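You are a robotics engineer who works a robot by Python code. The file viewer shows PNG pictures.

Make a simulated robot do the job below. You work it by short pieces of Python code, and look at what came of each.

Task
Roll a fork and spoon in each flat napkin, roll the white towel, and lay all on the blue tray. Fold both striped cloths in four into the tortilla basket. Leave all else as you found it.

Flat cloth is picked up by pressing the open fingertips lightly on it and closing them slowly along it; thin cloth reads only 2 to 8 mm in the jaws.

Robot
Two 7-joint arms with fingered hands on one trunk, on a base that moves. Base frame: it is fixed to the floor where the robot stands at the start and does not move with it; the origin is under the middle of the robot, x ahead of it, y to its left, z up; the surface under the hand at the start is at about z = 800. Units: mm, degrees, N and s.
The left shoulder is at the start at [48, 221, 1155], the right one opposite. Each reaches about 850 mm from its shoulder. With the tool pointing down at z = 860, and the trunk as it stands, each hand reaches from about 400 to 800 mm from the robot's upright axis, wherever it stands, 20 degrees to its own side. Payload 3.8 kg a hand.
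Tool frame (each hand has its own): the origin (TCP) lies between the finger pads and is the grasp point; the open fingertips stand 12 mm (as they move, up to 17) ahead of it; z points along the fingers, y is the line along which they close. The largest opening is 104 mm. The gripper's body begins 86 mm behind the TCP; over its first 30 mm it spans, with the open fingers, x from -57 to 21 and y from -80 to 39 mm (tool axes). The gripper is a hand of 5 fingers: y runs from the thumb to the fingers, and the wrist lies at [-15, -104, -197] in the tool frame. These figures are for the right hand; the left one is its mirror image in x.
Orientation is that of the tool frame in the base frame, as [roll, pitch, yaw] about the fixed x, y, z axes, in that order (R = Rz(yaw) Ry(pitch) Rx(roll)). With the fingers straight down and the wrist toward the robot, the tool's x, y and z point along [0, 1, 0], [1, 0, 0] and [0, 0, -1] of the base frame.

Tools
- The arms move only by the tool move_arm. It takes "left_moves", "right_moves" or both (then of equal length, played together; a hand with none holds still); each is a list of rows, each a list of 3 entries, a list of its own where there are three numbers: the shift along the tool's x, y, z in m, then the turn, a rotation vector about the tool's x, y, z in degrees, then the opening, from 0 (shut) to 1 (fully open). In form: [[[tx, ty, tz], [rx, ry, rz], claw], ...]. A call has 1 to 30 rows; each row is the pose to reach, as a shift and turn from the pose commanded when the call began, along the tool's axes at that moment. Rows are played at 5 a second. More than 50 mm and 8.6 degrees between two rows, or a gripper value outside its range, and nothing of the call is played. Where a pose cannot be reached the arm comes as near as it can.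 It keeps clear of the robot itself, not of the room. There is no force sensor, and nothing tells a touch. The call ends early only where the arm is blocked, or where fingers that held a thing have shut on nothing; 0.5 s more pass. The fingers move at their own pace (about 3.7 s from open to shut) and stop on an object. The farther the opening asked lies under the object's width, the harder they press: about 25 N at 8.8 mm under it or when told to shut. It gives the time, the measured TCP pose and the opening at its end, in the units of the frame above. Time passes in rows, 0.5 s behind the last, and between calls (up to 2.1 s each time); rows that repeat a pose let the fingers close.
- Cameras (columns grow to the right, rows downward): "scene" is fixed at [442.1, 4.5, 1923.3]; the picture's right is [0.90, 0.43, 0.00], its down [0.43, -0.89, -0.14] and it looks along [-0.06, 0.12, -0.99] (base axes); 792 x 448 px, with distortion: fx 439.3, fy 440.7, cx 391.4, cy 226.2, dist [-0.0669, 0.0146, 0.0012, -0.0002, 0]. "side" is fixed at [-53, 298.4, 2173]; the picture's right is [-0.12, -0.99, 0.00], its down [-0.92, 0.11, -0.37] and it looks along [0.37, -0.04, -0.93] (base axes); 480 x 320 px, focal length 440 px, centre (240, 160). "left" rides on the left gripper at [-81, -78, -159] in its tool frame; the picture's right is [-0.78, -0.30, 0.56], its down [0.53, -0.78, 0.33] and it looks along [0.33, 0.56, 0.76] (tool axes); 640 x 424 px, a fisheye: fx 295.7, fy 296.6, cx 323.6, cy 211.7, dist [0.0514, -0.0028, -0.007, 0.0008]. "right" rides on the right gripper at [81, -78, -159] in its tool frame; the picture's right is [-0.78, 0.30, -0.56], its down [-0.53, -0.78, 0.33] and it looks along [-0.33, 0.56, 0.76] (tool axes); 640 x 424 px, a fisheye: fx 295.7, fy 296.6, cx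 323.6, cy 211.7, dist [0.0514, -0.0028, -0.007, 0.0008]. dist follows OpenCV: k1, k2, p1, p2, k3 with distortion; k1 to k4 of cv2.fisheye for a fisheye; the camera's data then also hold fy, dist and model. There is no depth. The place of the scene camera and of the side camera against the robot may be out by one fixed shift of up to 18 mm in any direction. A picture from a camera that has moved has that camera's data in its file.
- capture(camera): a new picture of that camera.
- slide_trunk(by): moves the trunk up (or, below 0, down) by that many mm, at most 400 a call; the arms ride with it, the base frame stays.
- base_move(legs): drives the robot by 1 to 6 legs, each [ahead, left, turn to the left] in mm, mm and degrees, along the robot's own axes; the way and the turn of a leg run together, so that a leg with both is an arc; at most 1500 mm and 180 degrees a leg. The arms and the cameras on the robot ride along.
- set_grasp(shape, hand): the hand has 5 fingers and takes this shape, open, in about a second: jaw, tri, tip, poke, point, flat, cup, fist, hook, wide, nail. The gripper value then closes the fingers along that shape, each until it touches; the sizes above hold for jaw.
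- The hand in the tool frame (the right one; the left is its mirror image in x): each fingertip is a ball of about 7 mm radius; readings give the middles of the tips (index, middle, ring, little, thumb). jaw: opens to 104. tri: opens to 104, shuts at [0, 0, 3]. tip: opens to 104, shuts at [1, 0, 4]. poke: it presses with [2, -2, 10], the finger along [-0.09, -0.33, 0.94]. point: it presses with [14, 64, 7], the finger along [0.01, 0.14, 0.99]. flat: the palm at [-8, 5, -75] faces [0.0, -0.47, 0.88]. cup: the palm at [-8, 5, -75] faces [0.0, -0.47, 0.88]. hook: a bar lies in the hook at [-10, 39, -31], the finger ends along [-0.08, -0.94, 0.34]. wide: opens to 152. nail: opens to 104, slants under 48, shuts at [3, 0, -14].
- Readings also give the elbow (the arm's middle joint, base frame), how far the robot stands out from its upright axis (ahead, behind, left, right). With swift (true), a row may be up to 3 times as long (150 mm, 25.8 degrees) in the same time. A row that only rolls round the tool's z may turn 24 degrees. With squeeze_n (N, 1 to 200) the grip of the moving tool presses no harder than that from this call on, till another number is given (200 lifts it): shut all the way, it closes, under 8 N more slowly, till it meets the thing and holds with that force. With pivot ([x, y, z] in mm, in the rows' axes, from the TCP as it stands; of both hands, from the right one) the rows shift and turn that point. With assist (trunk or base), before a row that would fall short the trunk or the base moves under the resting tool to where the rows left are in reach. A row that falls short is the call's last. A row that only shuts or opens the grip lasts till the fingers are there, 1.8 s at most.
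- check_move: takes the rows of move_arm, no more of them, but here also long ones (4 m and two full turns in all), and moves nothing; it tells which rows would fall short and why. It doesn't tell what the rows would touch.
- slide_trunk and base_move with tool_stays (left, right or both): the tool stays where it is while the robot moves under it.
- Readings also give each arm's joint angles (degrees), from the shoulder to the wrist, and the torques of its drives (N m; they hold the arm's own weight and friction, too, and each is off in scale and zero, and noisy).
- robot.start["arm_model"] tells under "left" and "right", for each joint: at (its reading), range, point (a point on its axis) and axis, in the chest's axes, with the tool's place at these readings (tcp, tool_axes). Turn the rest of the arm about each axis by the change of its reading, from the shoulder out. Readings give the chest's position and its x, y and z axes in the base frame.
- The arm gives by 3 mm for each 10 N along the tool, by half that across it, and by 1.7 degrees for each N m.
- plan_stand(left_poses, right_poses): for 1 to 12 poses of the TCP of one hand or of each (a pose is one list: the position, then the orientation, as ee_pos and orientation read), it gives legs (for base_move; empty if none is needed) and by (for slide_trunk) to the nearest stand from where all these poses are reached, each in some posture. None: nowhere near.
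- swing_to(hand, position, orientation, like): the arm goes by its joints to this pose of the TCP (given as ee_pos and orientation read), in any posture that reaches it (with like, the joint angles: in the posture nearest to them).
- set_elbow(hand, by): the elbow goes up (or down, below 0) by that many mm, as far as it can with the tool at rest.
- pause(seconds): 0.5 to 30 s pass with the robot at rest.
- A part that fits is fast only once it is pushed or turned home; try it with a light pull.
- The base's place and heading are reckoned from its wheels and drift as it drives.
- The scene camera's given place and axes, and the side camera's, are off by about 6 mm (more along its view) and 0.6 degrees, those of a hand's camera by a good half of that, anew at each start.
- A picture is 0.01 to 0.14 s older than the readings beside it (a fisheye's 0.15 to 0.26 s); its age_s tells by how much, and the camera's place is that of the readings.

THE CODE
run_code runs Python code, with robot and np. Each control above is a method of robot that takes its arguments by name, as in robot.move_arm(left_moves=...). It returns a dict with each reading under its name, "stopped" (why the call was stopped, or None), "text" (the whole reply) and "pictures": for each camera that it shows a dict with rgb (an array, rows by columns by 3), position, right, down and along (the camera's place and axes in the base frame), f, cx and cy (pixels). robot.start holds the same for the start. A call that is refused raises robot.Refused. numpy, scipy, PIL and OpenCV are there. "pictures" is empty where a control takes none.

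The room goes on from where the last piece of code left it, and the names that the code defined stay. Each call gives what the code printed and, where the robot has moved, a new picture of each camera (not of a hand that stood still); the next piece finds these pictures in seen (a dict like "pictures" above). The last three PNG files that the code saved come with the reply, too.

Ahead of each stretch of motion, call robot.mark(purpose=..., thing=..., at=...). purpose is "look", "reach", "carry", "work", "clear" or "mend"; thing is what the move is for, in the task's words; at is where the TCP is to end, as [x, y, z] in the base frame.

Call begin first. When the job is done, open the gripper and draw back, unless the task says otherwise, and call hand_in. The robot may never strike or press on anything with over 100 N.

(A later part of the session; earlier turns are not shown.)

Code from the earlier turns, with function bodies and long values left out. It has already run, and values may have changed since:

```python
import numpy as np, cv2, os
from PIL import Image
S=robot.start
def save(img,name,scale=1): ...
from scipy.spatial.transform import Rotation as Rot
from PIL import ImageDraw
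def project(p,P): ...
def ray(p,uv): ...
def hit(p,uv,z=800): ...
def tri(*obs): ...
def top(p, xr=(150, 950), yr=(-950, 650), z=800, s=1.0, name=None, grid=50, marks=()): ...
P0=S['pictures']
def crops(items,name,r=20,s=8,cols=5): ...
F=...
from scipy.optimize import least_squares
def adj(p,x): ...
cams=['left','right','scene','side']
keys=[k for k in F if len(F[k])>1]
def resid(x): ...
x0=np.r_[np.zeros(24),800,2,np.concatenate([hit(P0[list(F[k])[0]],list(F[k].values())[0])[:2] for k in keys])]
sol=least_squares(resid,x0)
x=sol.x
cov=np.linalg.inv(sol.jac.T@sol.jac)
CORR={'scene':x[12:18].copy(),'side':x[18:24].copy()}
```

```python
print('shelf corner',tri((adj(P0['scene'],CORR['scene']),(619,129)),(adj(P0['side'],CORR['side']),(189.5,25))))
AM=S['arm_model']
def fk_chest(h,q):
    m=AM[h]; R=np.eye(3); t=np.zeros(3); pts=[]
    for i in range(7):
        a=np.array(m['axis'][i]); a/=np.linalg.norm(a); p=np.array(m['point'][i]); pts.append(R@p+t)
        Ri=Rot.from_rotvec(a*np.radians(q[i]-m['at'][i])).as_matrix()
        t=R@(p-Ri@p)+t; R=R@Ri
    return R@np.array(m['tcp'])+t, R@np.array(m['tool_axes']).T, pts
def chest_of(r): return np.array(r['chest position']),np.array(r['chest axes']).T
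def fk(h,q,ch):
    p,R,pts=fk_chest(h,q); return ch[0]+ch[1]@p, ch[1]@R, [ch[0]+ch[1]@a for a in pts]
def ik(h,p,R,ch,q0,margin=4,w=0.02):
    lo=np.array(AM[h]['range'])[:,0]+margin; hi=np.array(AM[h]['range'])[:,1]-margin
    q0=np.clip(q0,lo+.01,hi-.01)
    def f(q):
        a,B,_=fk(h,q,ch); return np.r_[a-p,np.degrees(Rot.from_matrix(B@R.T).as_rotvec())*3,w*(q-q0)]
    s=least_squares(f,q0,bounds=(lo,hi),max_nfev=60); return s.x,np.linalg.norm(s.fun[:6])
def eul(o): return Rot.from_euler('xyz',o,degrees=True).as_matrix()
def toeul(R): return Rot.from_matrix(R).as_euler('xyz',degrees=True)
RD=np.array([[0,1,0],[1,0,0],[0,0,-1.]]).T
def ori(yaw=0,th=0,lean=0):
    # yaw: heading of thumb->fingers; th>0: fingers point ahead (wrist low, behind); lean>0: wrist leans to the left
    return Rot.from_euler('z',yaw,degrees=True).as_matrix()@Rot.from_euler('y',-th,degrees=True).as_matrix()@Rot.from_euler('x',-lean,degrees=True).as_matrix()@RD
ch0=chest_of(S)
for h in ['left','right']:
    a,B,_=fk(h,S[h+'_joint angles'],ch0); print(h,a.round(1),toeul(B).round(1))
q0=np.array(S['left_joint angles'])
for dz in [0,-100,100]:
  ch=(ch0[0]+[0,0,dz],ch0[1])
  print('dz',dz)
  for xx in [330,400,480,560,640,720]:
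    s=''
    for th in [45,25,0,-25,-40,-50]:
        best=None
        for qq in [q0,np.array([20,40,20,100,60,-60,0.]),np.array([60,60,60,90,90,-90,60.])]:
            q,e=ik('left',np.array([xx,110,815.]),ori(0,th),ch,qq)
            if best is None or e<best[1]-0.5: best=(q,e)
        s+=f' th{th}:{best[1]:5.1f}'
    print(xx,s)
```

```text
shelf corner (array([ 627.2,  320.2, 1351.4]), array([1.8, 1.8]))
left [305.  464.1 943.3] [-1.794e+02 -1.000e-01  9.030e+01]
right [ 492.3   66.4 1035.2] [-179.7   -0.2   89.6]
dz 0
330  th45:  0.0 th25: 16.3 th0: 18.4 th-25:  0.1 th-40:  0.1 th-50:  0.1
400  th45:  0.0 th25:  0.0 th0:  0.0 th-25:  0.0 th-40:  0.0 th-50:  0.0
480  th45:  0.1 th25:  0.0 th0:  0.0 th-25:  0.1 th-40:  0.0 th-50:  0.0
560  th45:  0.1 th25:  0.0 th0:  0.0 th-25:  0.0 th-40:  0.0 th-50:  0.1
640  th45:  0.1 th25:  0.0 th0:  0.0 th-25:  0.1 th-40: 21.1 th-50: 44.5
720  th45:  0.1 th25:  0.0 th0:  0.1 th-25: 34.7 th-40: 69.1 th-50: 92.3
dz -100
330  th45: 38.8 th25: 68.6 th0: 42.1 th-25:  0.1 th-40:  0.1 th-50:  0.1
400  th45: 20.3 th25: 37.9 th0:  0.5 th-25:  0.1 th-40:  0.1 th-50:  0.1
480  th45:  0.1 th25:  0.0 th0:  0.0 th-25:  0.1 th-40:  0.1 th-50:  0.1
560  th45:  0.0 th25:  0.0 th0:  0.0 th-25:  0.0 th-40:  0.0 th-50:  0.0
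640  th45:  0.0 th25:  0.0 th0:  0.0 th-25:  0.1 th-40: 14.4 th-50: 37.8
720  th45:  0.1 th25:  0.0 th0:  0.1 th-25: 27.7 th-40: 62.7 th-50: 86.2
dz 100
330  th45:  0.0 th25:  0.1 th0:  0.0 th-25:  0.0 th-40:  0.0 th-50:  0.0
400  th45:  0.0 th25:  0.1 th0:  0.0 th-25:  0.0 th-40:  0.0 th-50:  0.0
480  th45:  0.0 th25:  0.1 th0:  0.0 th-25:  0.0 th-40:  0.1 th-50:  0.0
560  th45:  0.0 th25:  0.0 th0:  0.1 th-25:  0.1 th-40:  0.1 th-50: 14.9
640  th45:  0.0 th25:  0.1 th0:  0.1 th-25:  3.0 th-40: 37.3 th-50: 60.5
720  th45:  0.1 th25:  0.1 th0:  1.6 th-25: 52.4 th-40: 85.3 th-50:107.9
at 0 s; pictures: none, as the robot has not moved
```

```python
from scipy.spatial.transform import Slerp
from scipy.interpolate import PchipInterpolator
H2=['left','right']
last=S; cmd={}; LOG=[]; TIPS=[]
def meas(h,r=None):
    r=r or last; return np.array(r[h+'_ee_pos'],float),eul(r[h+'_orientation'])
def sync(hs=H2):
    for h in hs:
        p,R=meas(h); cmd[h]=[p,R,cmd[h][2] if h in cmd else 104.]
sync()
def note_r(r):
    global last
    last=r; LOG.append({k:v for k,v in r.items() if k!='pictures'})
    for h in H2: TIPS.append((h,r[h+'_shape'],r[h+'_finger_gap'],np.array(r[h+'_fingertips'])))
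def report(hs=H2):
    r=last
    if r.get('stopped'): print('STOPPED',r['stopped'])
    for h in hs:
        p,R=meas(h)
        print(h,'t',r['t'],'pos',p,'err',(p-cmd[h][0]).round(1),'rot err',np.degrees(Rot.from_matrix(R@cmd[h][1].T).as_rotvec()).round(1),'gap',r[h+'_finger_gap'],'\n   q',r[h+'_joint angles'],'elb',r[h+'_elbow'],'\n   tq',r[h+'_joint torques'],'\n   tips',r[h+'_fingertips'])
def rdist(A,B): return np.degrees(Rot.from_matrix(A@B.T).magnitude())
def path(h,wps,v=35,w=7.5,smooth=True,start=None):
    # wps: (p,R,gap_mm[,rows]); None keeps the one before
    cur=list(start or cmd[h]); K=[cur]; T=[0]
    for wp in wps:
        nw=[cur[0] if wp[0] is None else np.array(wp[0],float),cur[1] if wp[1] is None else wp[1],cur[2] if wp[2] is None else wp[2]]
        n=max(1,int(np.ceil(max(np.linalg.norm(nw[0]-cur[0])/v,rdist(nw[1],cur[1])/w))))
        if len(wp)>3 and wp[3]: n=max(n,wp[3])
        K.append(nw); T.append(T[-1]+n); cur=nw
    t=np.arange(1,T[-1]+1); PP=np.array([k[0] for k in K])
    P=PchipInterpolator(T,PP)(t) if smooth and len(K)>2 else np.stack([np.interp(t,T,PP[:,i]) for i in range(3)],1)
    Rs=Slerp(T,Rot.from_matrix([k[1] for k in K]))(t).as_matrix()
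    G=np.interp(t,T,[k[2] for k in K])
    return [[P[i],Rs[i],G[i]] for i in range(len(t))]
def rows_of(base,poses):
    p0,R0=base[0],base[1]
    return [[(R0.T@(p-p0)/1000).tolist(),np.degrees(Rot.from_matrix(R0.T@R).as_rotvec()).tolist(),float(np.clip(g/104,0,1))] for p,R,g in poses]
def stretch(h,poses,n):
    if len(poses)==n: return poses
    K=[cmd[h]]+poses; T=np.linspace(0,n,len(K)); t=np.arange(1,n+1)
    PP=np.array([k[0] for k in K]); P=np.stack([np.interp(t,T,PP[:,i]) for i in range(3)],1)
    Rs=Slerp(T,Rot.from_matrix([k[1] for k in K]))(t).as_matrix(); G=np.interp(t,T,[k[2] for k in K])
    return [[P[i],Rs[i],G[i]] for i in range(n)]
def check(left=None,right=None):
    D={h:p for h,p in zip(H2,[left,right]) if p}; n=max(map(len,D.values()))
    D={h:stretch(h,p,n) for h,p in D.items()}
    idx=sorted(set(np.linspace(0,n-1,min(n,30)).round().astype(int)))
    r=robot.check_move(**{h+'_moves':rows_of(cmd[h],[p[i] for i in idx]) for h,p in D.items()})
    print('check:',r['text']); return r
def go(left=None,right=None,quiet=False,**kw):
    D={h:p for h,p in zip(H2,[left,right]) if p}; n=max(map(len,D.values()))
    D={h:stretch(h,p,n) for h,p in D.items()}
    for h,p in D.items():
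        K=[cmd[h]]+p
        for a,b in zip(K,K[1:]): assert np.linalg.norm(a[0]-b[0])<49.9 and rdist(a[1],b[1])<8.55,('step',h,np.linalg.norm(a[0]-b[0]),rdist(a[1],b[1]))
    for i in range(0,n,30):
        r=robot.move_arm(**{h+'_moves':rows_of(cmd[h],p[i:i+30]) for h,p in D.items()},**kw); note_r(r)
        for h,p in D.items(): cmd[h]=list(p[i:i+30][-1])
        if r.get('stopped'):
            print(r['text']); report(list(D)); sync(list(D)); raise RuntimeError('stopped: '+str(r['stopped']))
    if not quiet: report(list(D))
    return r
def drive(x,y,hd,**kw):
    x0,y0,h0=last['robot x, y, heading']; dh=hd-h0; a=np.radians(h0+dh/2)
    d=np.array([[np.cos(a),np.sin(a)],[-np.sin(a),np.cos(a)]])@np.array([x-x0,y-y0])
    if abs(dh)>1e-3: d*=np.radians(dh/2)/np.sin(np.radians(dh/2))
    r=robot.base_move(legs=[[float(d[0]),float(d[1]),float(dh)]],**kw); note_r(r); sync()
    print('base',r['robot x, y, heading'],r.get('stopped')); return r
def cam(c,pics=None):
    p=(pics or {}).get(c) or robot.capture(camera=c)['pictures'][c]
    return adj(p,CORR[c]) if c in CORR else p
robot.mark(purpose='reach',thing='spoon',at=[452,500,815])
r=drive(-45,153,6.0)
print(r['text'])
```

```text
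base [-39.2, 150.2, 6.1] None
t: 2.1
left_ee_pos: [214.4, 644.0, 942.7]
left_orientation: [-179.5, 0.0, 96.5]
left_finger_gap: 103.7
left_shape: jaw
left_fingertips: [[-6.9, 57.5, 3.4], [11.2, 58.2, 4.2], [27.8, 60.3, 0.3], [42.8, 57.3, -18.9], [-0.3, -58.8, 2.0]]
left_joint angles: [-20.8, 32.7, 60.3, 133.6, 64.2, -93.8, -8.9]
left_joint torques: [1.91, 8.65, 4.37, 2.91, 0.18, 0.66, -0.04]
left_elbow: [-130.9, 541.1, 944.0]
right_ee_pos: [444.1, 268.9, 1035.0]
right_orientation: [-179.7, -0.1, 95.9]
right_finger_gap: 103.7
right_shape: jaw
right_fingertips: [[5.5, 58.0, 2.3], [-10.8, 59.3, 4.2], [-28.4, 59.2, 0.1], [-43.3, 56.5, -18.6], [-0.5, -58.9, 2.0]]
right_joint angles: [104.5, 15.5, -84.2, 100.3, -118.6, 92.5, -96.9]
right_joint torques: [10.96, 0.44, 10.06, -2.08, -0.81, -0.3, 0.0]
right_elbow: [324.0, -83.9, 1193.2]
trunk travel left (down, up): [-233.0, 224.0]
robot x, y, heading: [-39.2, 150.2, 6.1]
stands out: [570.0, 350.0, 520.0, 320.0]
chest position: [-30.0, 150.4, 1160.4]
chest axes: [[0.9854, 0.108, -0.1317], [-0.1091, 0.994, -0.0011], [0.1308, 0.0155, 0.9913]]
at 2 s; pictures: scene, right, left, side
```

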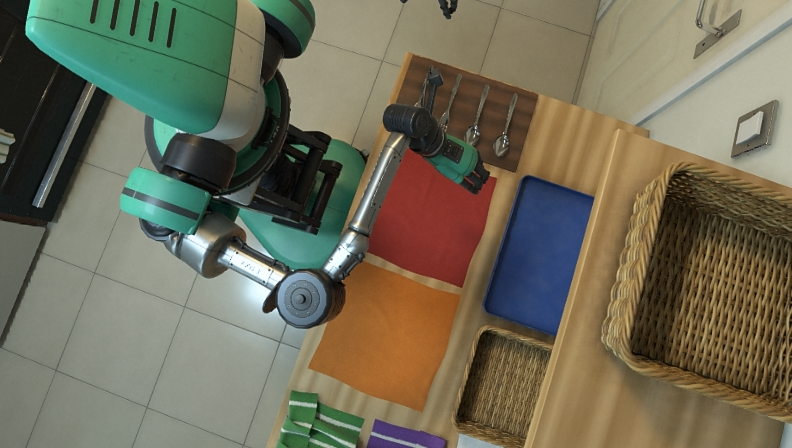

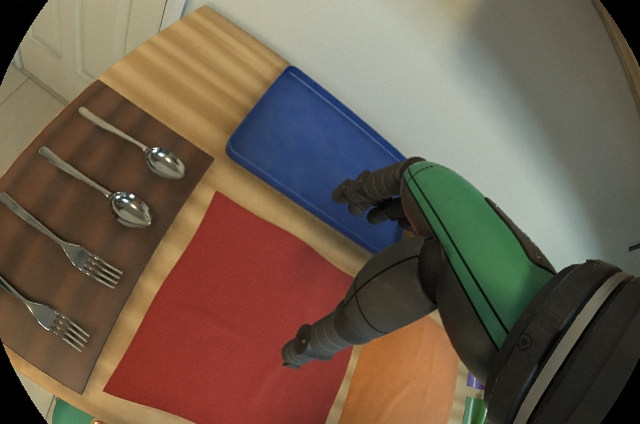

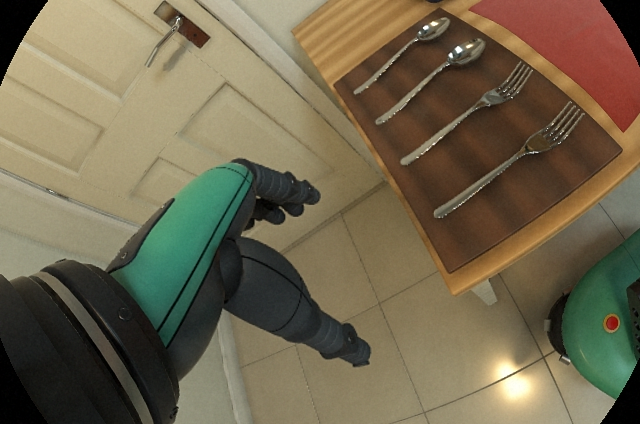

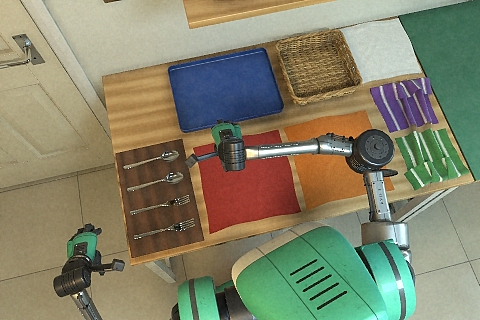

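```python
P1={k:v for k,v in seen.items()}
G={'matFR':{'right':(214,158),'left':(439,7)},
   'matNR':{'right':(83,393),'left':(623,149.5)},
   'matFL':{'right':(97,79.5),'left':(333,83)},
   'redNL':{'right':(103,391),'left':(624,131)},
   's2end':{'right':(40,148.5),'left':(377,123)},
   's2neck':{'right':(107,193),'left':(445,64.5)},
   's2tip':{'right':(151,223),'left':(485,41)},
   's1end':{'right':(80,109),'left':(355,93)},
   's1neck':{'right':(143,147),'left':(415,39)},
   'f2neck':{'right':(60,242),'left':(477,106)},
   'f1neck':{'right':(24,300),'left':(522,152)},
  }
crops([(P1[c],uv,k+' '+c) for k,o in G.items() for c,uv in o.items()],'c.png',r=14,s=9,cols=6)
for k,o in G.items(): print(k,tri(*[(P1[c],uv) for c,uv in o.items()]))
top(adj(P1['side'],CORR['side']),xr=(250,1050),yr=(-650,-100),z=795,s=1.6,name='t_side.png')
```

```text
matFR (array([614.8, 400.4, 784.2]), array([0.2, 0.2]))
matNR (array([240.8, 356.7, 791.7]), array([0.3, 0.3]))
matFL (array([581.8, 635. , 790.2]), array([1.4, 1.4]))
redNL (array([257.8, 337.9, 789.7]), array([1.1, 1.1]))
s2end (array([439.7, 597.6, 794.3]), array([2., 2.]))
s2neck (array([456.5, 473.4, 806.9]), array([0.8, 0.8]))
s2tip (array([464.7, 403.4, 801.4]), array([1.2, 1.2]))
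s1end (array([525.2, 607.9, 790.3]), array([1.5, 1.5]))
s1neck (array([537.7, 482.1, 809. ]), array([1.9, 1.9]))
f2neck (array([369.8, 476.7, 807.3]), array([1.9, 1.9]))
f1neck (array([288.1, 467.9, 812.2]), array([2.4, 2.4]))
at 2 s; pictures: c.png, t_side.png
```

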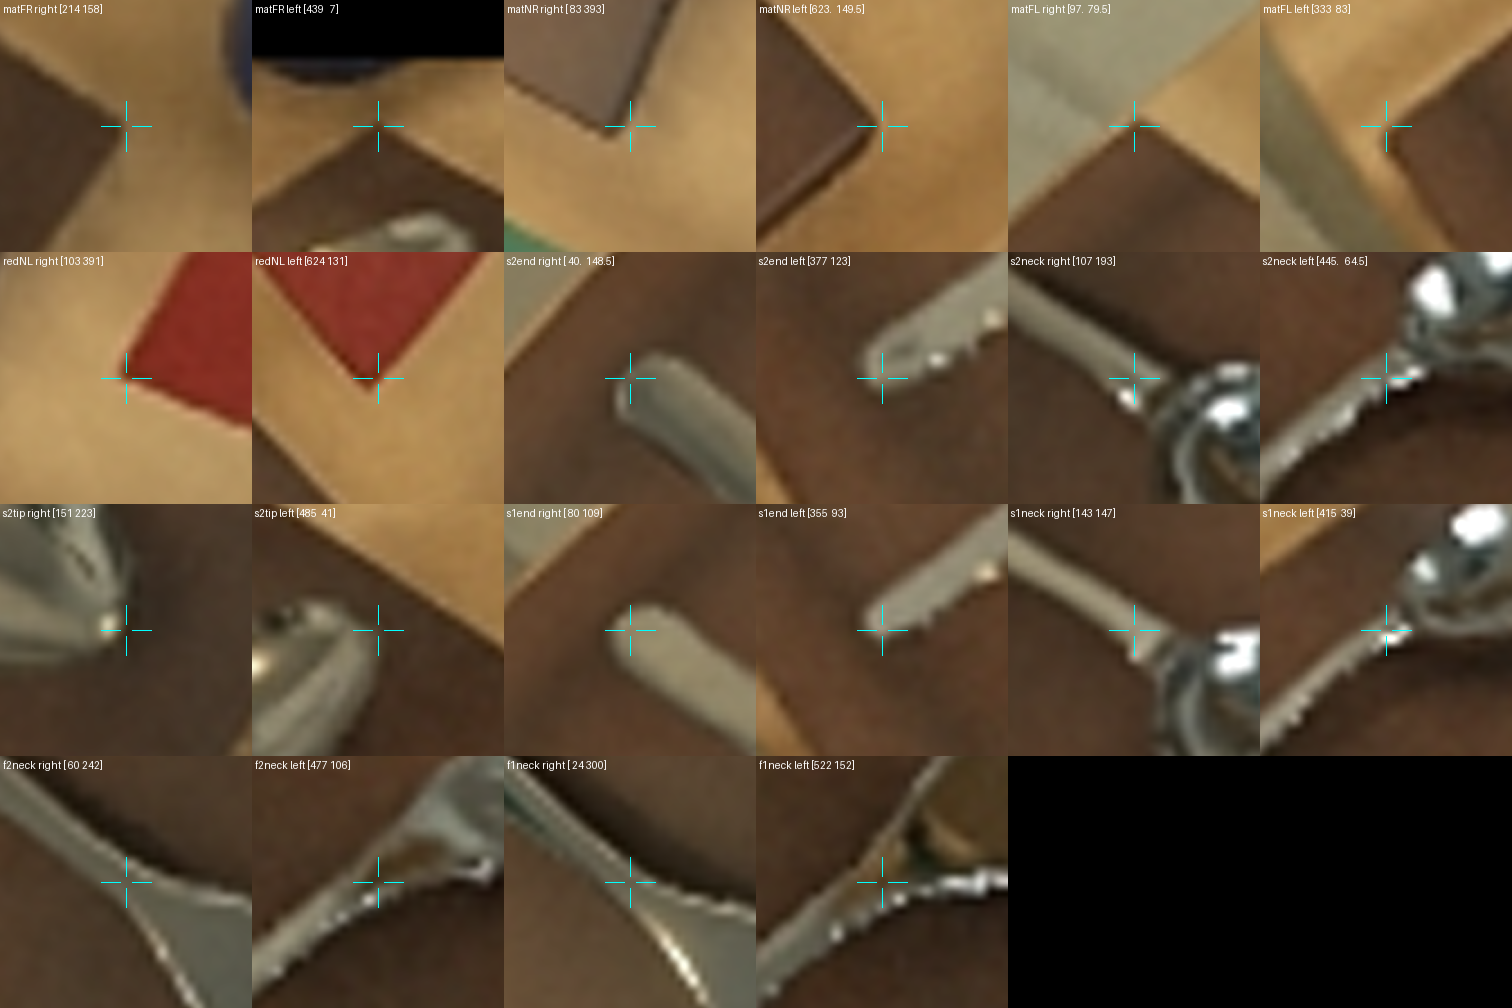

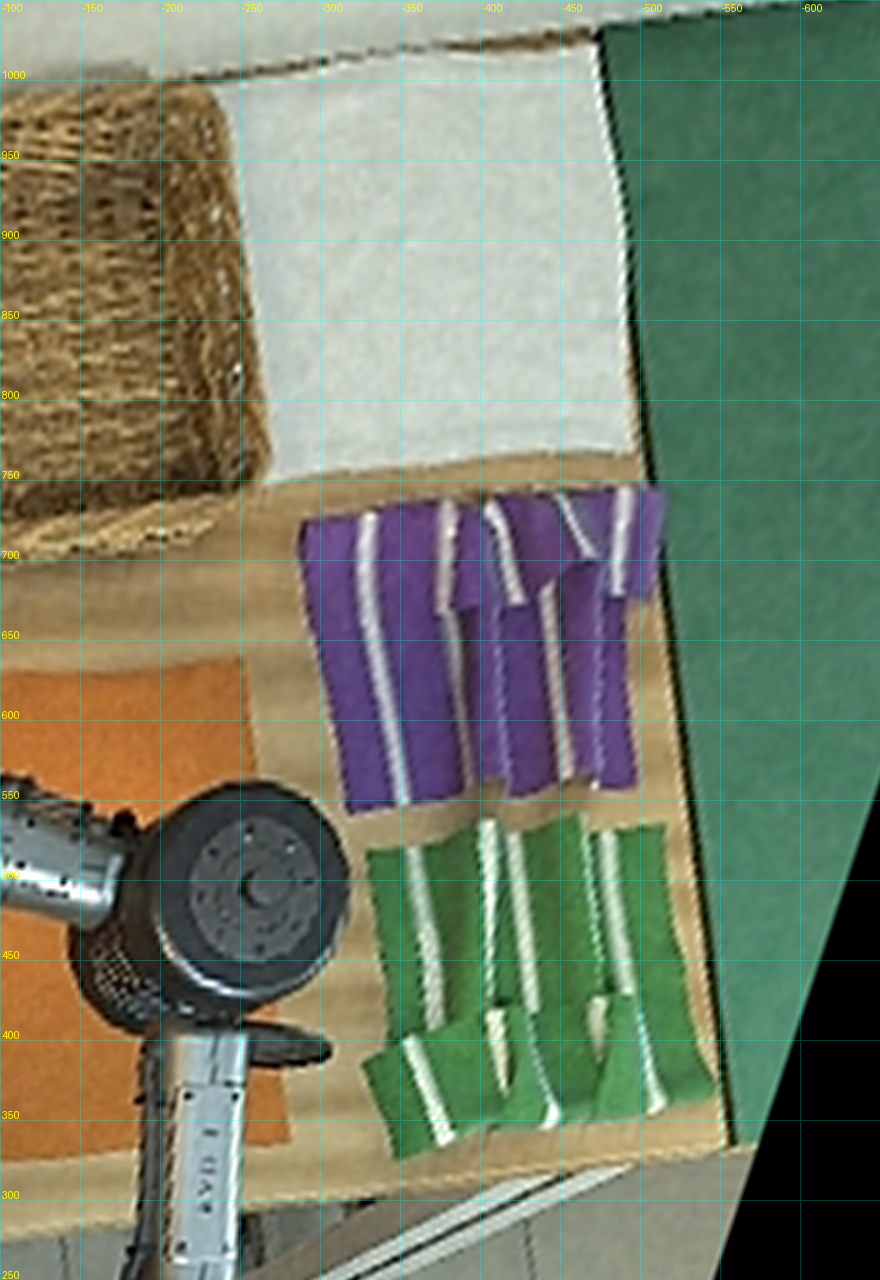

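```python
L=path('left',[((440,500,890),ori(7.3),45),((454,488,850),ori(7.3),36,3)],v=30)
Rr=path('right',[((350,-20,920),ori(6,0),60)],v=30)
check(L,Rr)
robot.mark(purpose='reach',thing='spoon',at=[454,488,803])
go(L,Rr)
```

```text
check: right hand would fall short: row 11, 12, 13 (row 11: joint 4 at its end (1 is at the shoulder); short by 22.0 mm and 0.0 degrees; the last pose is in reach with the trunk moved by 100.0 mm; with assist the robot looks for a place from which the rows are in reach)
left fingertips at the last pose, as now bent (base frame): [[512.0, 488.0, 848.0], [511.0, 505.0, 847.0], [510.0, 522.0, 851.0], [505.0, 537.0, 870.0], [396.0, 480.0, 849.0]]
right fingertips at the last pose, as now bent (base frame): [[407.0, -9.0, 917.0], [410.0, -26.0, 916.0], [412.0, -43.0, 920.0], [411.0, -58.0, 939.0], [291.0, -27.0, 918.0]]
left t 4.8 pos [446.7 493.3 879.6] err [-7.3  5.3 29.6] rot err [ 0.2  0.  -0.1] gap 41.4 
   q [23.3, 46.4, -11.9, 115.1, 35.8, -80.2, 27.1] elb [46.2, 588.1, 965.1] 
   tq [10.21, 7.0, 6.04, 4.18, -0.36, 0.64, 0.0] 
   tips [[-6.2, 27.2, 3.5], [10.2, 27.6, 3.8], [26.9, 28.9, -0.4], [42.8, 31.1, -11.9], [0.4, -28.2, 3.6]]
right t 4.8 pos [372.3  42.9 945. ] err [22.3 62.9 25. ] rot err [ 0.1  0.3 -0.2] gap 69.2 
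   q [94.9, 66.6, -90.2, 143.7, -128.8, 82.0, -99.6] elb [203.9, -304.9, 1149.0] 
   tq [6.31, -0.25, 7.96, -1.25, -0.79, -0.31, 0.02] 
   tips [[6.4, 40.3, 4.5], [-11.5, 40.5, 3.6], [-27.1, 41.3, -0.6], [-42.6, 43.6, -11.2], [-0.2, -40.9, 3.2]]
at 5 s; pictures: scene, right, left, side
```

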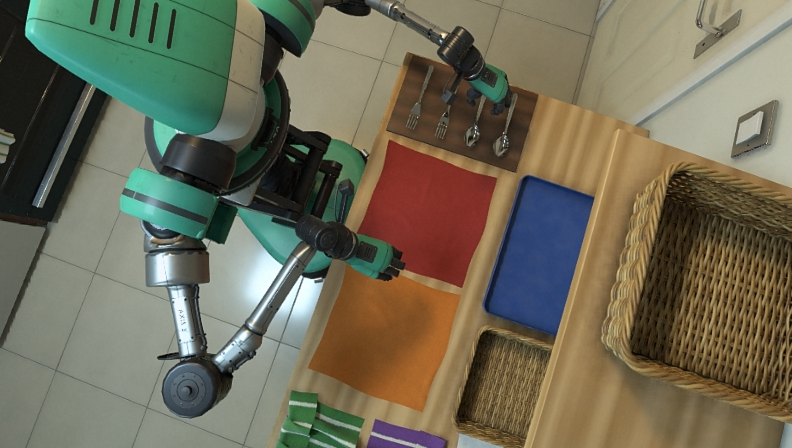

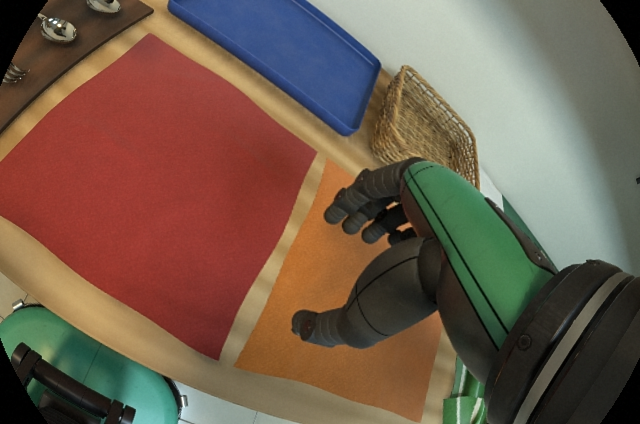

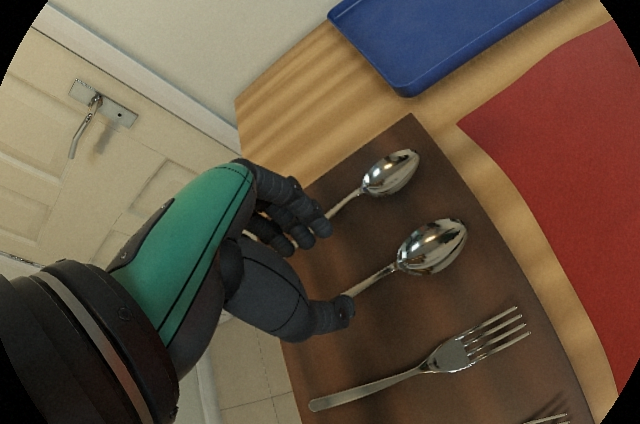

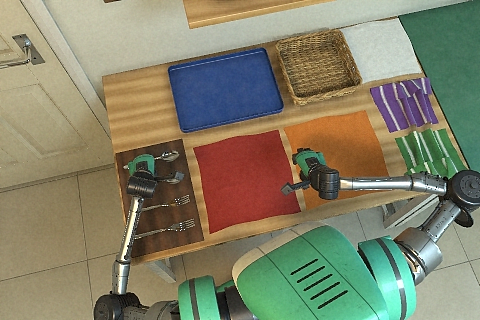

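```python
print(last['text'][:600]); 
z=[[[0,0,0],[0,0,0],0.4]]
r=robot.check_move(left_moves=z,right_moves=z); print(r.keys()); print(r['text'])
sync()
for h in H2:
    p,R=meas(h); print(h,(p+np.array(last[h+'_fingertips'])@R.T).round(1))
P2=dict(seen)
G2={'matFR':(411.5,113),'redFL':(457,123.5),'s2neck':(393,267.5),'s2tip':(464,226)}
crops([(P2['left'],uv,k) for k,uv in G2.items()],'c.png',r=14,s=9,cols=6)
print('matFR',tri((P2['left'],G2['matFR']),(P0['left'],F['matFR']['left']),(P1['left'],(439,7.5))))
print('matFR',tri((P2['left'],G2['matFR']),(P0['left'],F['matFR']['left'])))
print('redFL',tri((P2['left'],G2['redFL']),(P0['left'],F['redFL']['left'])))
print('redFL',tri((P2['left'],G2['redFL']),(P2['right'],(149,33))))
print('s2neck',tri((P2['left'],G2['s2neck']),(P1['left'],G['s2neck']['left'])))
top(P2['left'],xr=(300,620),yr=(330,650),z=806,s=3,name='t_left.png',grid=20)
```

```text
t: 4.8
left_ee_pos: [446.7, 493.3, 879.6]
left_orientation: [180.0, -0.2, 97.2]
left_finger_gap: 41.4
left_shape: jaw
left_fingertips: [[-6.2, 27.2, 3.5], [10.2, 27.6, 3.8], [26.9, 28.9, -0.4], [42.8, 31.1, -11.9], [0.4, -28.2, 3.6]]
left_joint angles: [23.3, 46.4, -11.9, 115.1, 35.8, -80.2, 27.1]
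left_joint torques: [10.21, 7.0, 6.04, 4.18, -0.36, 0.64, 0.0]
left_elbow: [46.2, 588.1, 965.1]
right_ee_pos: [372.3, 42.9, 945.0]
right_orientation: [-179.7, -0.1, 95.8]
right_finger_gap: 69.2
right_shape: jaw
right_fingertips: [[6.4, 40.3, 4.5], [-11.5, 40.5, 3.6], [-27.1, 41.3, -0.6], [-42.6, 43.6
dict_keys(['stopped', 'text', 'every row is in reach', 'left fingertips at the last pose, as now bent (base frame)', 'right fingertips at the last pose, as now bent (base frame)', 'pictures'])
every row is in reach
left fingertips at the last pose, as now bent (base frame): [[474.0, 491.0, 876.0], [473.0, 508.0, 876.0], [472.0, 524.0, 880.0], [472.0, 540.0, 892.0], [419.0, 490.0, 877.0]]
right fingertips at the last pose, as now bent (base frame): [[411.0, 53.0, 942.0], [414.0, 37.0, 942.0], [415.0, 21.0, 946.0], [419.0, 6.0, 958.0], [331.0, 39.0, 943.0]]
left [[474.5 490.6 876.1]
 [472.8 506.9 875.8]
 [472.  523.6 880.1]
 [472.2 539.6 891.6]
 [418.7 490.2 876. ]]
right [[411.7  53.3 940.3]
 [413.7  35.6 941.2]
 [416.1  20.1 945.3]
 [420.    4.9 955.9]
 [331.6  38.6 942. ]]
matFR (array([605.2, 402.7, 789.1]), array([2.4, 1.4, 1. ]))
matFR (array([594.9, 402. , 798.5]), array([1.5, 1.5]))
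redFL (array([553.1, 369.3, 800.2]), array([2., 2.]))
redFL (array([566.2, 365.1, 792.1]), array([4.9, 4.9]))
s2neck (array([452. , 472.5, 809.1]), array([1.5, 1.5]))
at 5 s; pictures: scene, side, c.png, t_left.png
```

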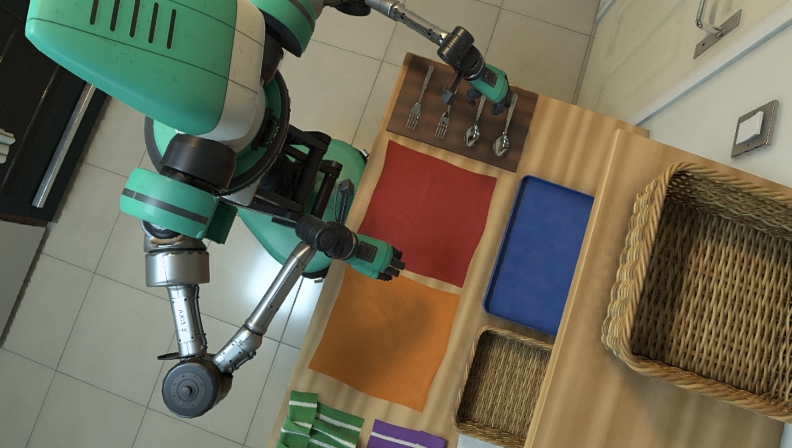

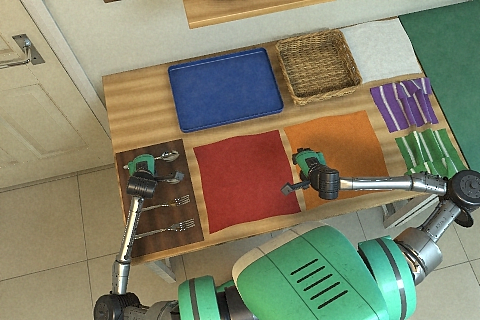

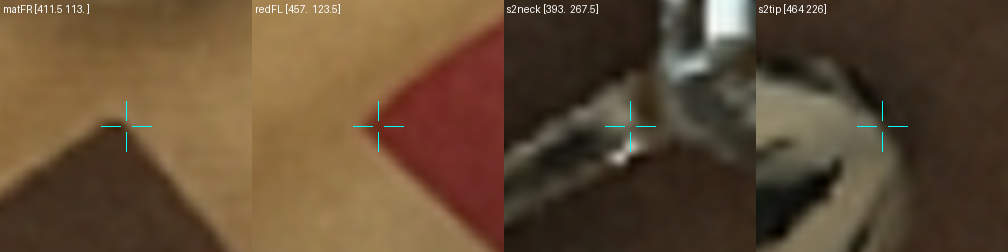

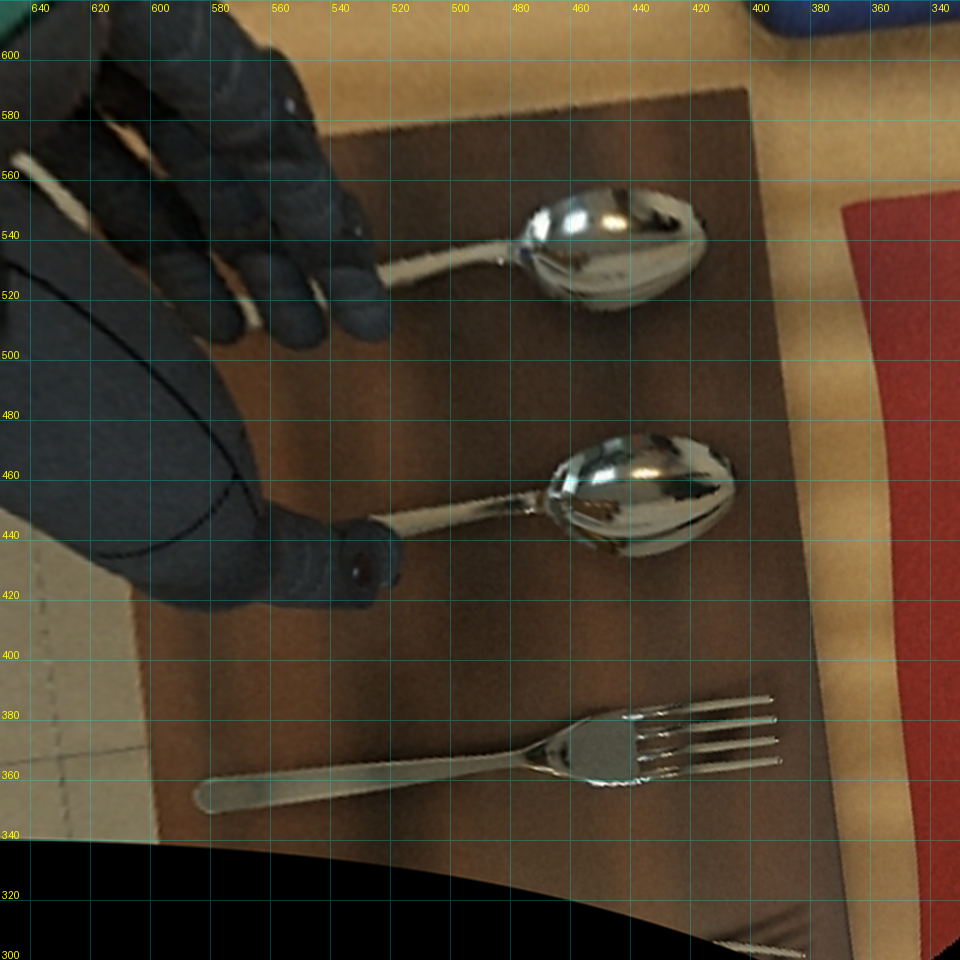

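```python
_go=go
def go(left=None,right=None,quiet=False,chk=True,tol=8,**kw):
    if chk:
        D={h:p for h,p in zip(H2,[left,right]) if p}; n=max(map(len,D.values()))
        D={h:stretch(h,p,n) for h,p in D.items()}
        idx=sorted(set(np.linspace(0,n-1,min(n,30)).round().astype(int)))
        r=robot.check_move(**{h+'_moves':rows_of(cmd[h],[p[i] for i in idx]) for h,p in D.items()})
        if 'every row is in reach' not in r['text']: print(r['text']); raise RuntimeError('not in reach; nothing moved')
    r=_go(left,right,quiet=quiet,**kw)
    for h,p in zip(H2,[left,right]):
        if p and np.linalg.norm(meas(h)[0]-cmd[h][0])>tol:
            print(r['text']); sync([h]); raise RuntimeError('ended off the aim')
    return r
robot.mark(purpose='reach',thing='spoon',at=[450,490,811])
go(path('left',[((450,490,830),ori(7.3),28),((450,490,811),None,26,2)],v=25))
```

```text
left t 6.1 pos [449.3 489.6 815.1] err [-0.7 -0.4  4.1] rot err [-0.3 -0.  -0.2] gap 26.6 
   q [18.4, 43.8, -14.7, 110.1, 30.9, -71.1, 26.7] elb [31.9, 576.2, 949.0] 
   tq [7.67, 6.28, 3.67, 2.23, -0.33, 0.26, -0.05] 
   tips [[-5.7, 16.1, 2.5], [10.7, 19.3, 2.6], [26.7, 20.4, 0.2], [43.1, 22.1, -12.3], [0.2, -17.2, 1.6]]
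at 6 s; pictures: scene, left, side
```

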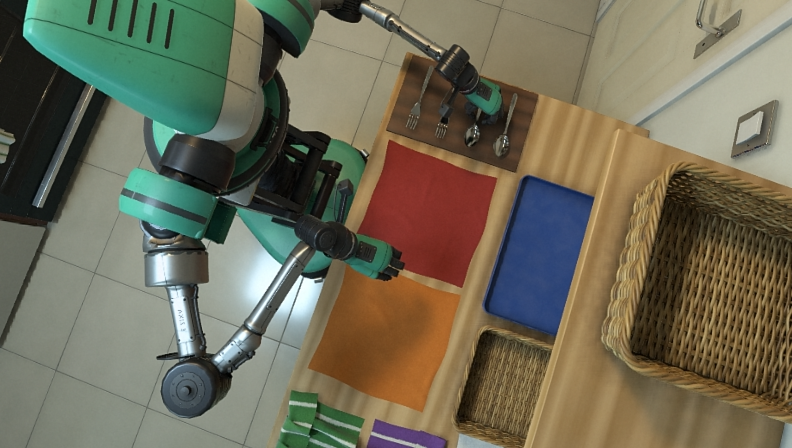

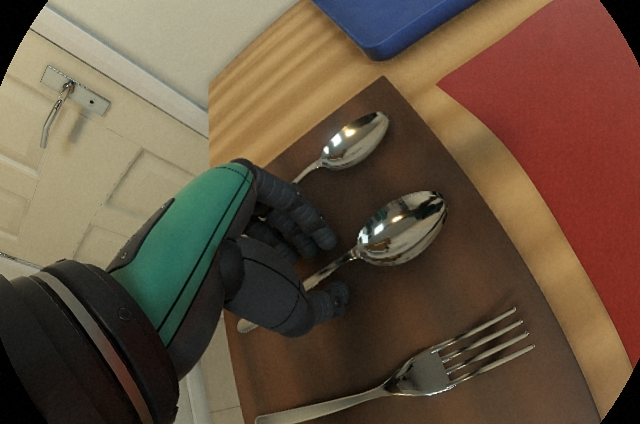

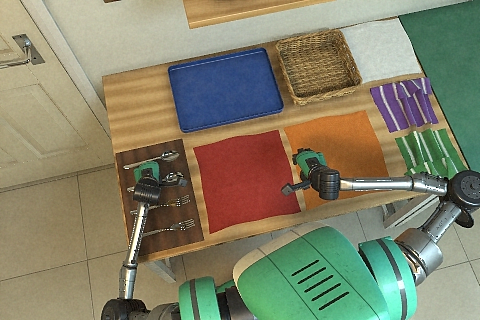

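```python
P3=dict(seen)
print('matFR',tri((P2['left'],(411,112.5)),(P3['left'],(384,75))))
print('redFL',tri((P2['left'],(456,123.5)),(P3['left'],(436.5,85))))
robot.mark(purpose='reach',thing='spoon',at=[450,490,817])
go(path('left',[((450,490,817),None,20,1),(None,None,0,5)]),squeeze_n=12)
```

```text
matFR (array([595.6, 400.6, 799.5]), array([0.2, 0.2]))
redFL (array([563.5, 366.6, 788.3]), array([0.1, 0.1]))
left t 8.3 pos [450.6 490.1 816.6] err [ 0.6  0.1 -0.4] rot err [-0.3 -0.  -0.1] gap 5.3 
   q [18.6, 43.9, -14.6, 110.3, 31.0, -71.5, 26.7] elb [32.9, 577.0, 949.1] 
   tq [10.6, 6.68, 5.87, 4.58, -0.35, 0.64, -0.01] 
   tips [[-6.2, 7.9, 3.1], [10.5, 7.4, 1.5], [28.4, 5.9, 1.2], [43.9, 7.3, -11.9], [-0.3, -1.9, -0.3]]
at 8 s; pictures: scene, left, side
```

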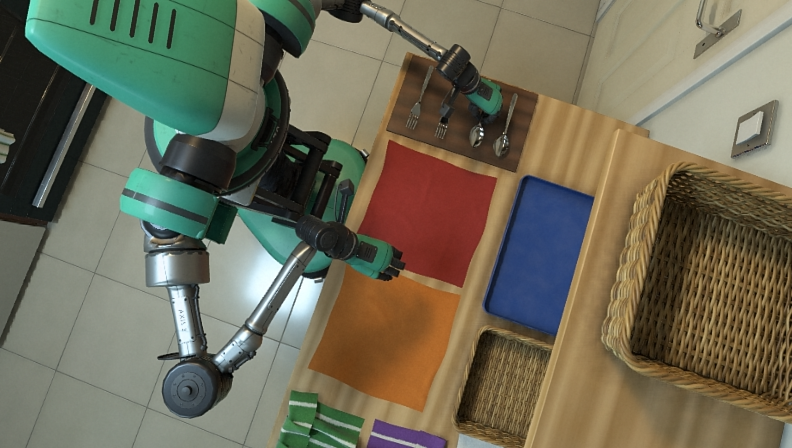

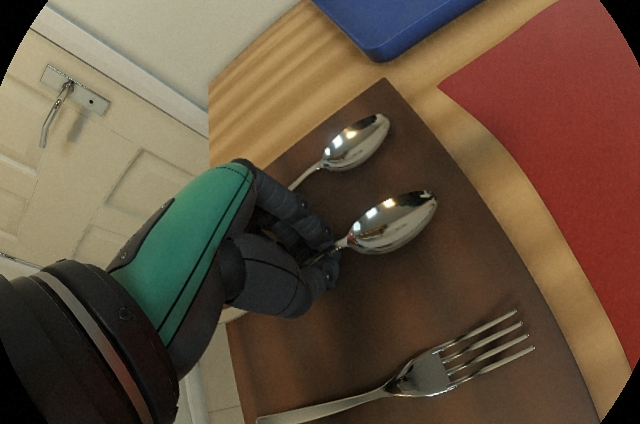

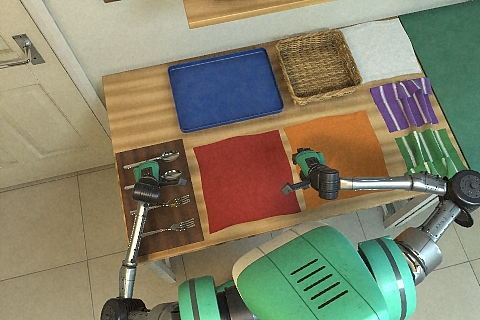

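```python
robot.mark(purpose='carry',thing='spoon',at=[372,188,817])
r=robot.slide_trunk(by=80); note_r(r); sync(); report(); print(r['chest position'],r['chest axes'],r['trunk travel left (down, up)'])
p=cam('left'); 
def zoom(p,box,name,s=3):
    x0,y0,x1,y1=box; save(p['rgb'][y0:y1,x0:x1],name,s)
zoom(p,(180,120,520,380),'z.png',4)
top(cam('scene'),xr=(220,700),yr=(-50,650),z=802,s=2,name='t.png')
```

```text
left t 9.8 pos [450.3 490.  895.7] err [0. 0. 0.] rot err [0. 0. 0.] gap 0.0 
   q [17.7, 38.6, -14.4, 104.9, 28.6, -72.1, 22.8] elb [29.8, 556.0, 1020.8] 
   tq [11.24, 5.73, 4.98, 4.84, -0.33, 0.58, -0.01] 
   tips [[-6.6, 5.5, 4.0], [10.5, 4.5, 4.2], [28.8, 2.8, -0.6], [42.8, 5.6, -11.8], [0.2, -3.4, 1.6]]
right t 9.8 pos [ 372.3   42.9 1024.6] err [0. 0. 0.] rot err [0. 0. 0.] gap 69.2 
   q [71.1, 63.2, -71.4, 139.3, -132.7, 86.1, -106.4] elb [186.9, -298.9, 1189.0] 
   tq [6.96, 2.52, 8.52, -0.65, -0.79, -0.42, 0.0] 
   tips [[6.4, 40.3, 4.5], [-11.5, 40.5, 3.6], [-27.1, 41.3, -0.6], [-42.6, 43.6, -11.2], [-0.2, -40.9, 3.2]]
[-51.6, 146.6, 1241.1] [[0.9925, 0.1087, -0.0562], [-0.1088, 0.9941, 0.0001], [0.0558, 0.0061, 0.9984]] [-313.0, 144.0]
at 10 s; pictures: scene, right, left, side, z.png, t.png
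```

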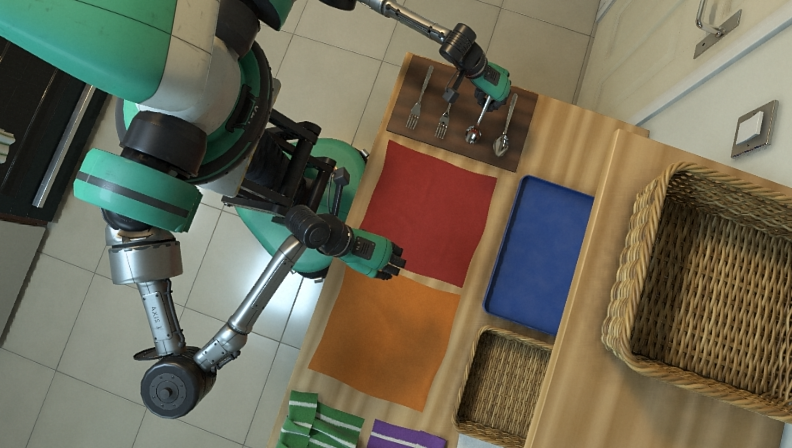

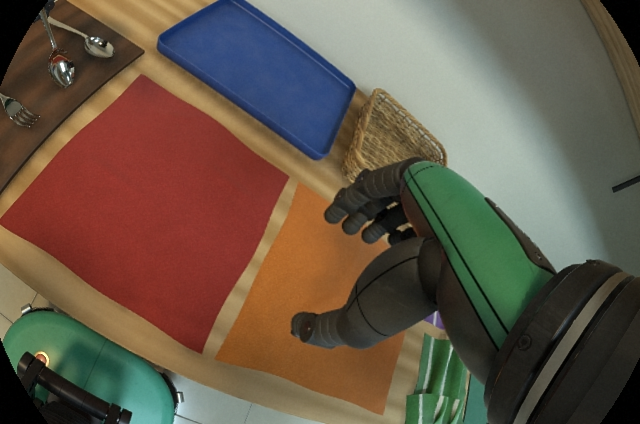

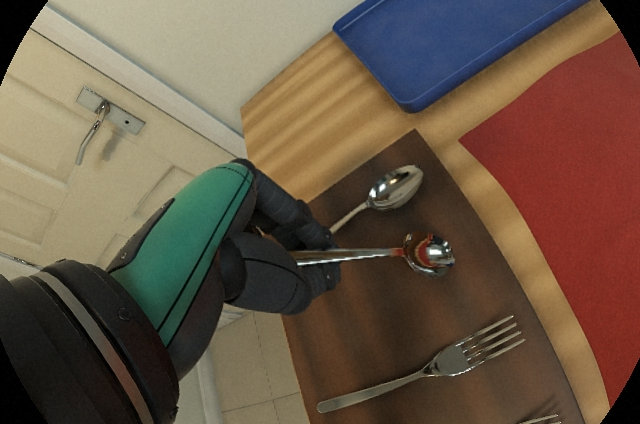

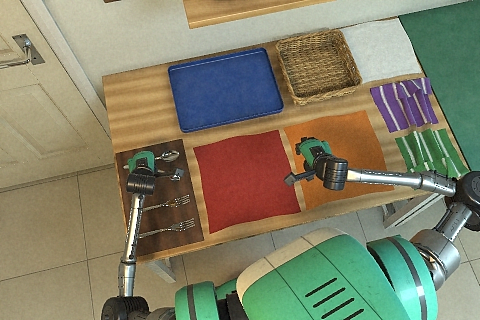

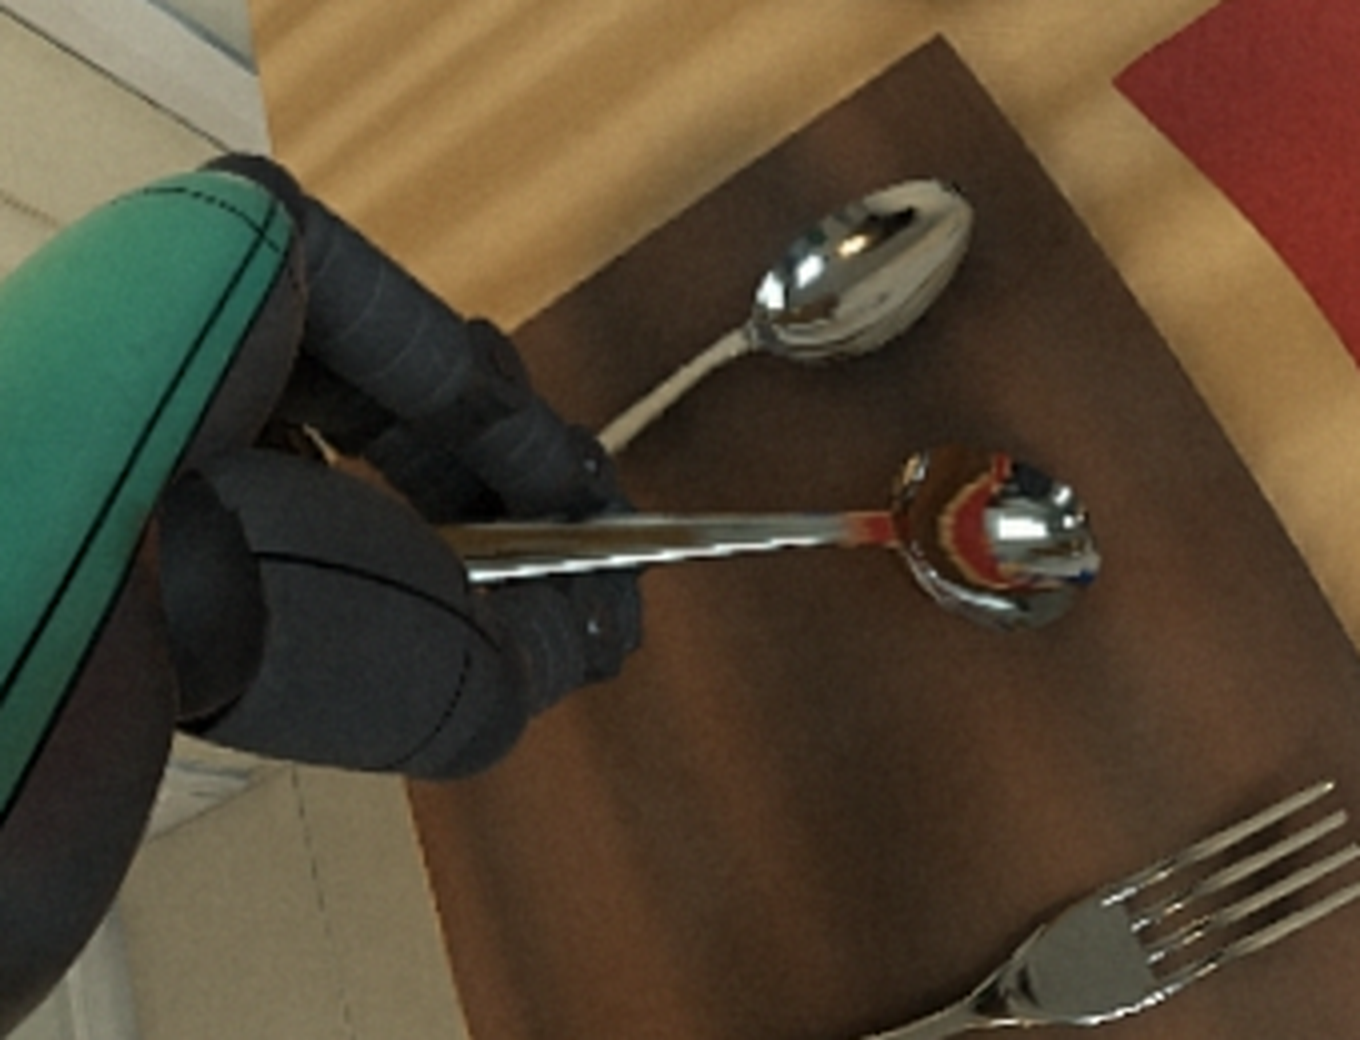

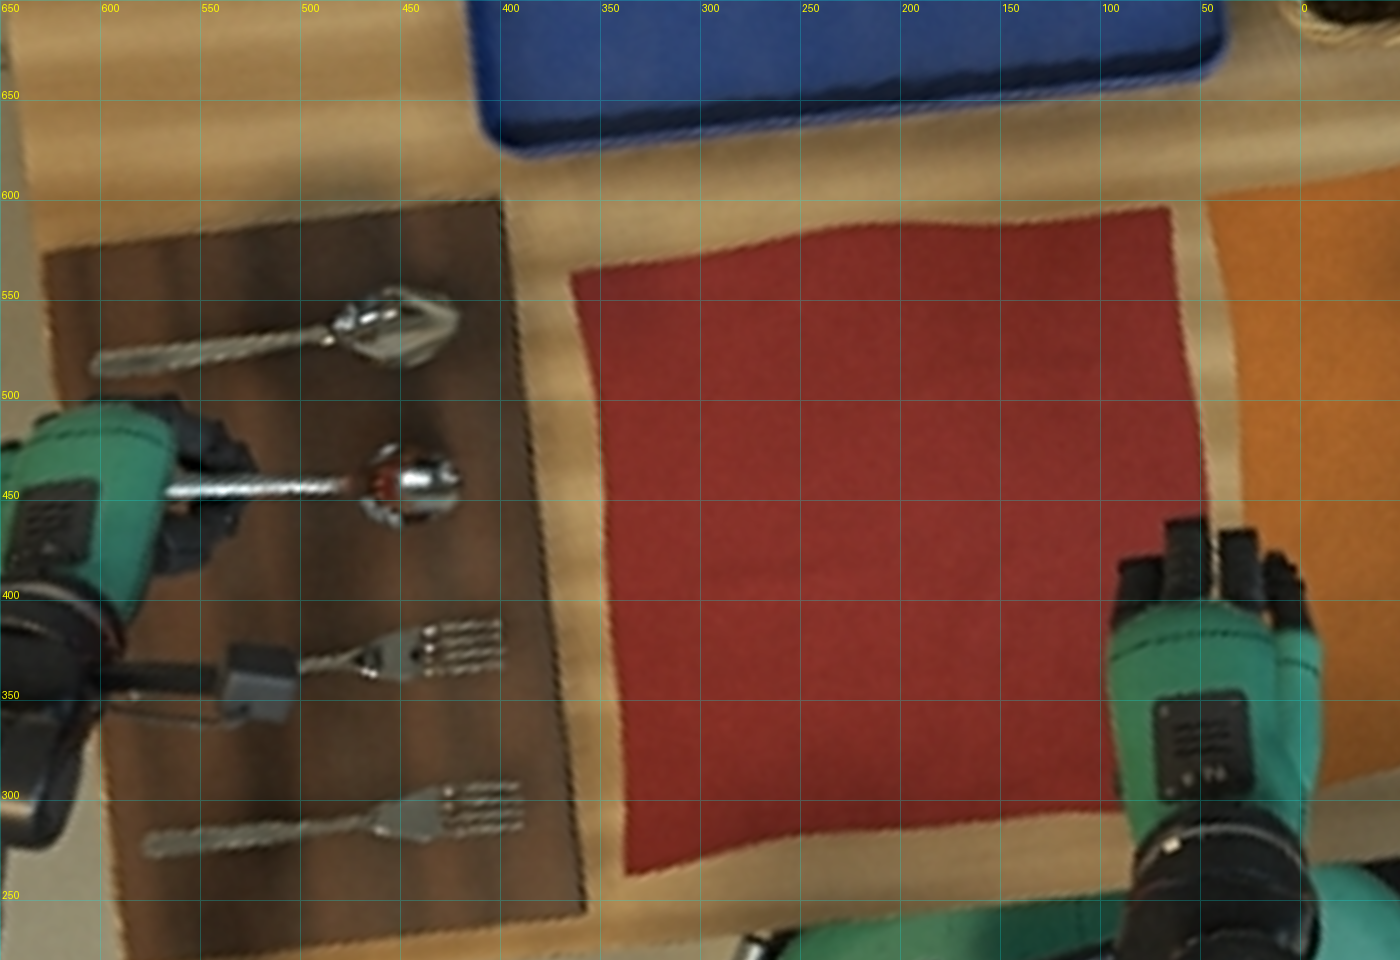

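```python
robot.mark(purpose='mend',thing='spoon',at=[447,512,820])
go(path('left',[((449,504,865),ori(7.3),0),((447,512,820),None,0),(None,None,28,5)],v=12))
p=cam('left'); zoom(p,(180,120,520,380),'z.png',4)
```

```text
left t 13.7 pos [446.9 511.9 821.5] err [-0.1 -0.1  1.5] rot err [-0.1 -0.  -0. ] gap 26.6 
   q [13.1, 37.5, -15.0, 96.0, 27.4, -59.9, 19.3] elb [14.2, 548.9, 1011.1] 
   tq [10.92, 6.37, 5.11, 5.18, -0.21, 0.61, -0.02] 
   tips [[-6.0, 20.6, 4.6], [11.1, 20.6, 3.6], [27.7, 20.7, 0.6], [43.2, 23.2, -12.3], [0.5, -21.7, 3.0]]
at 14 s; pictures: scene, left, side, z.png
```

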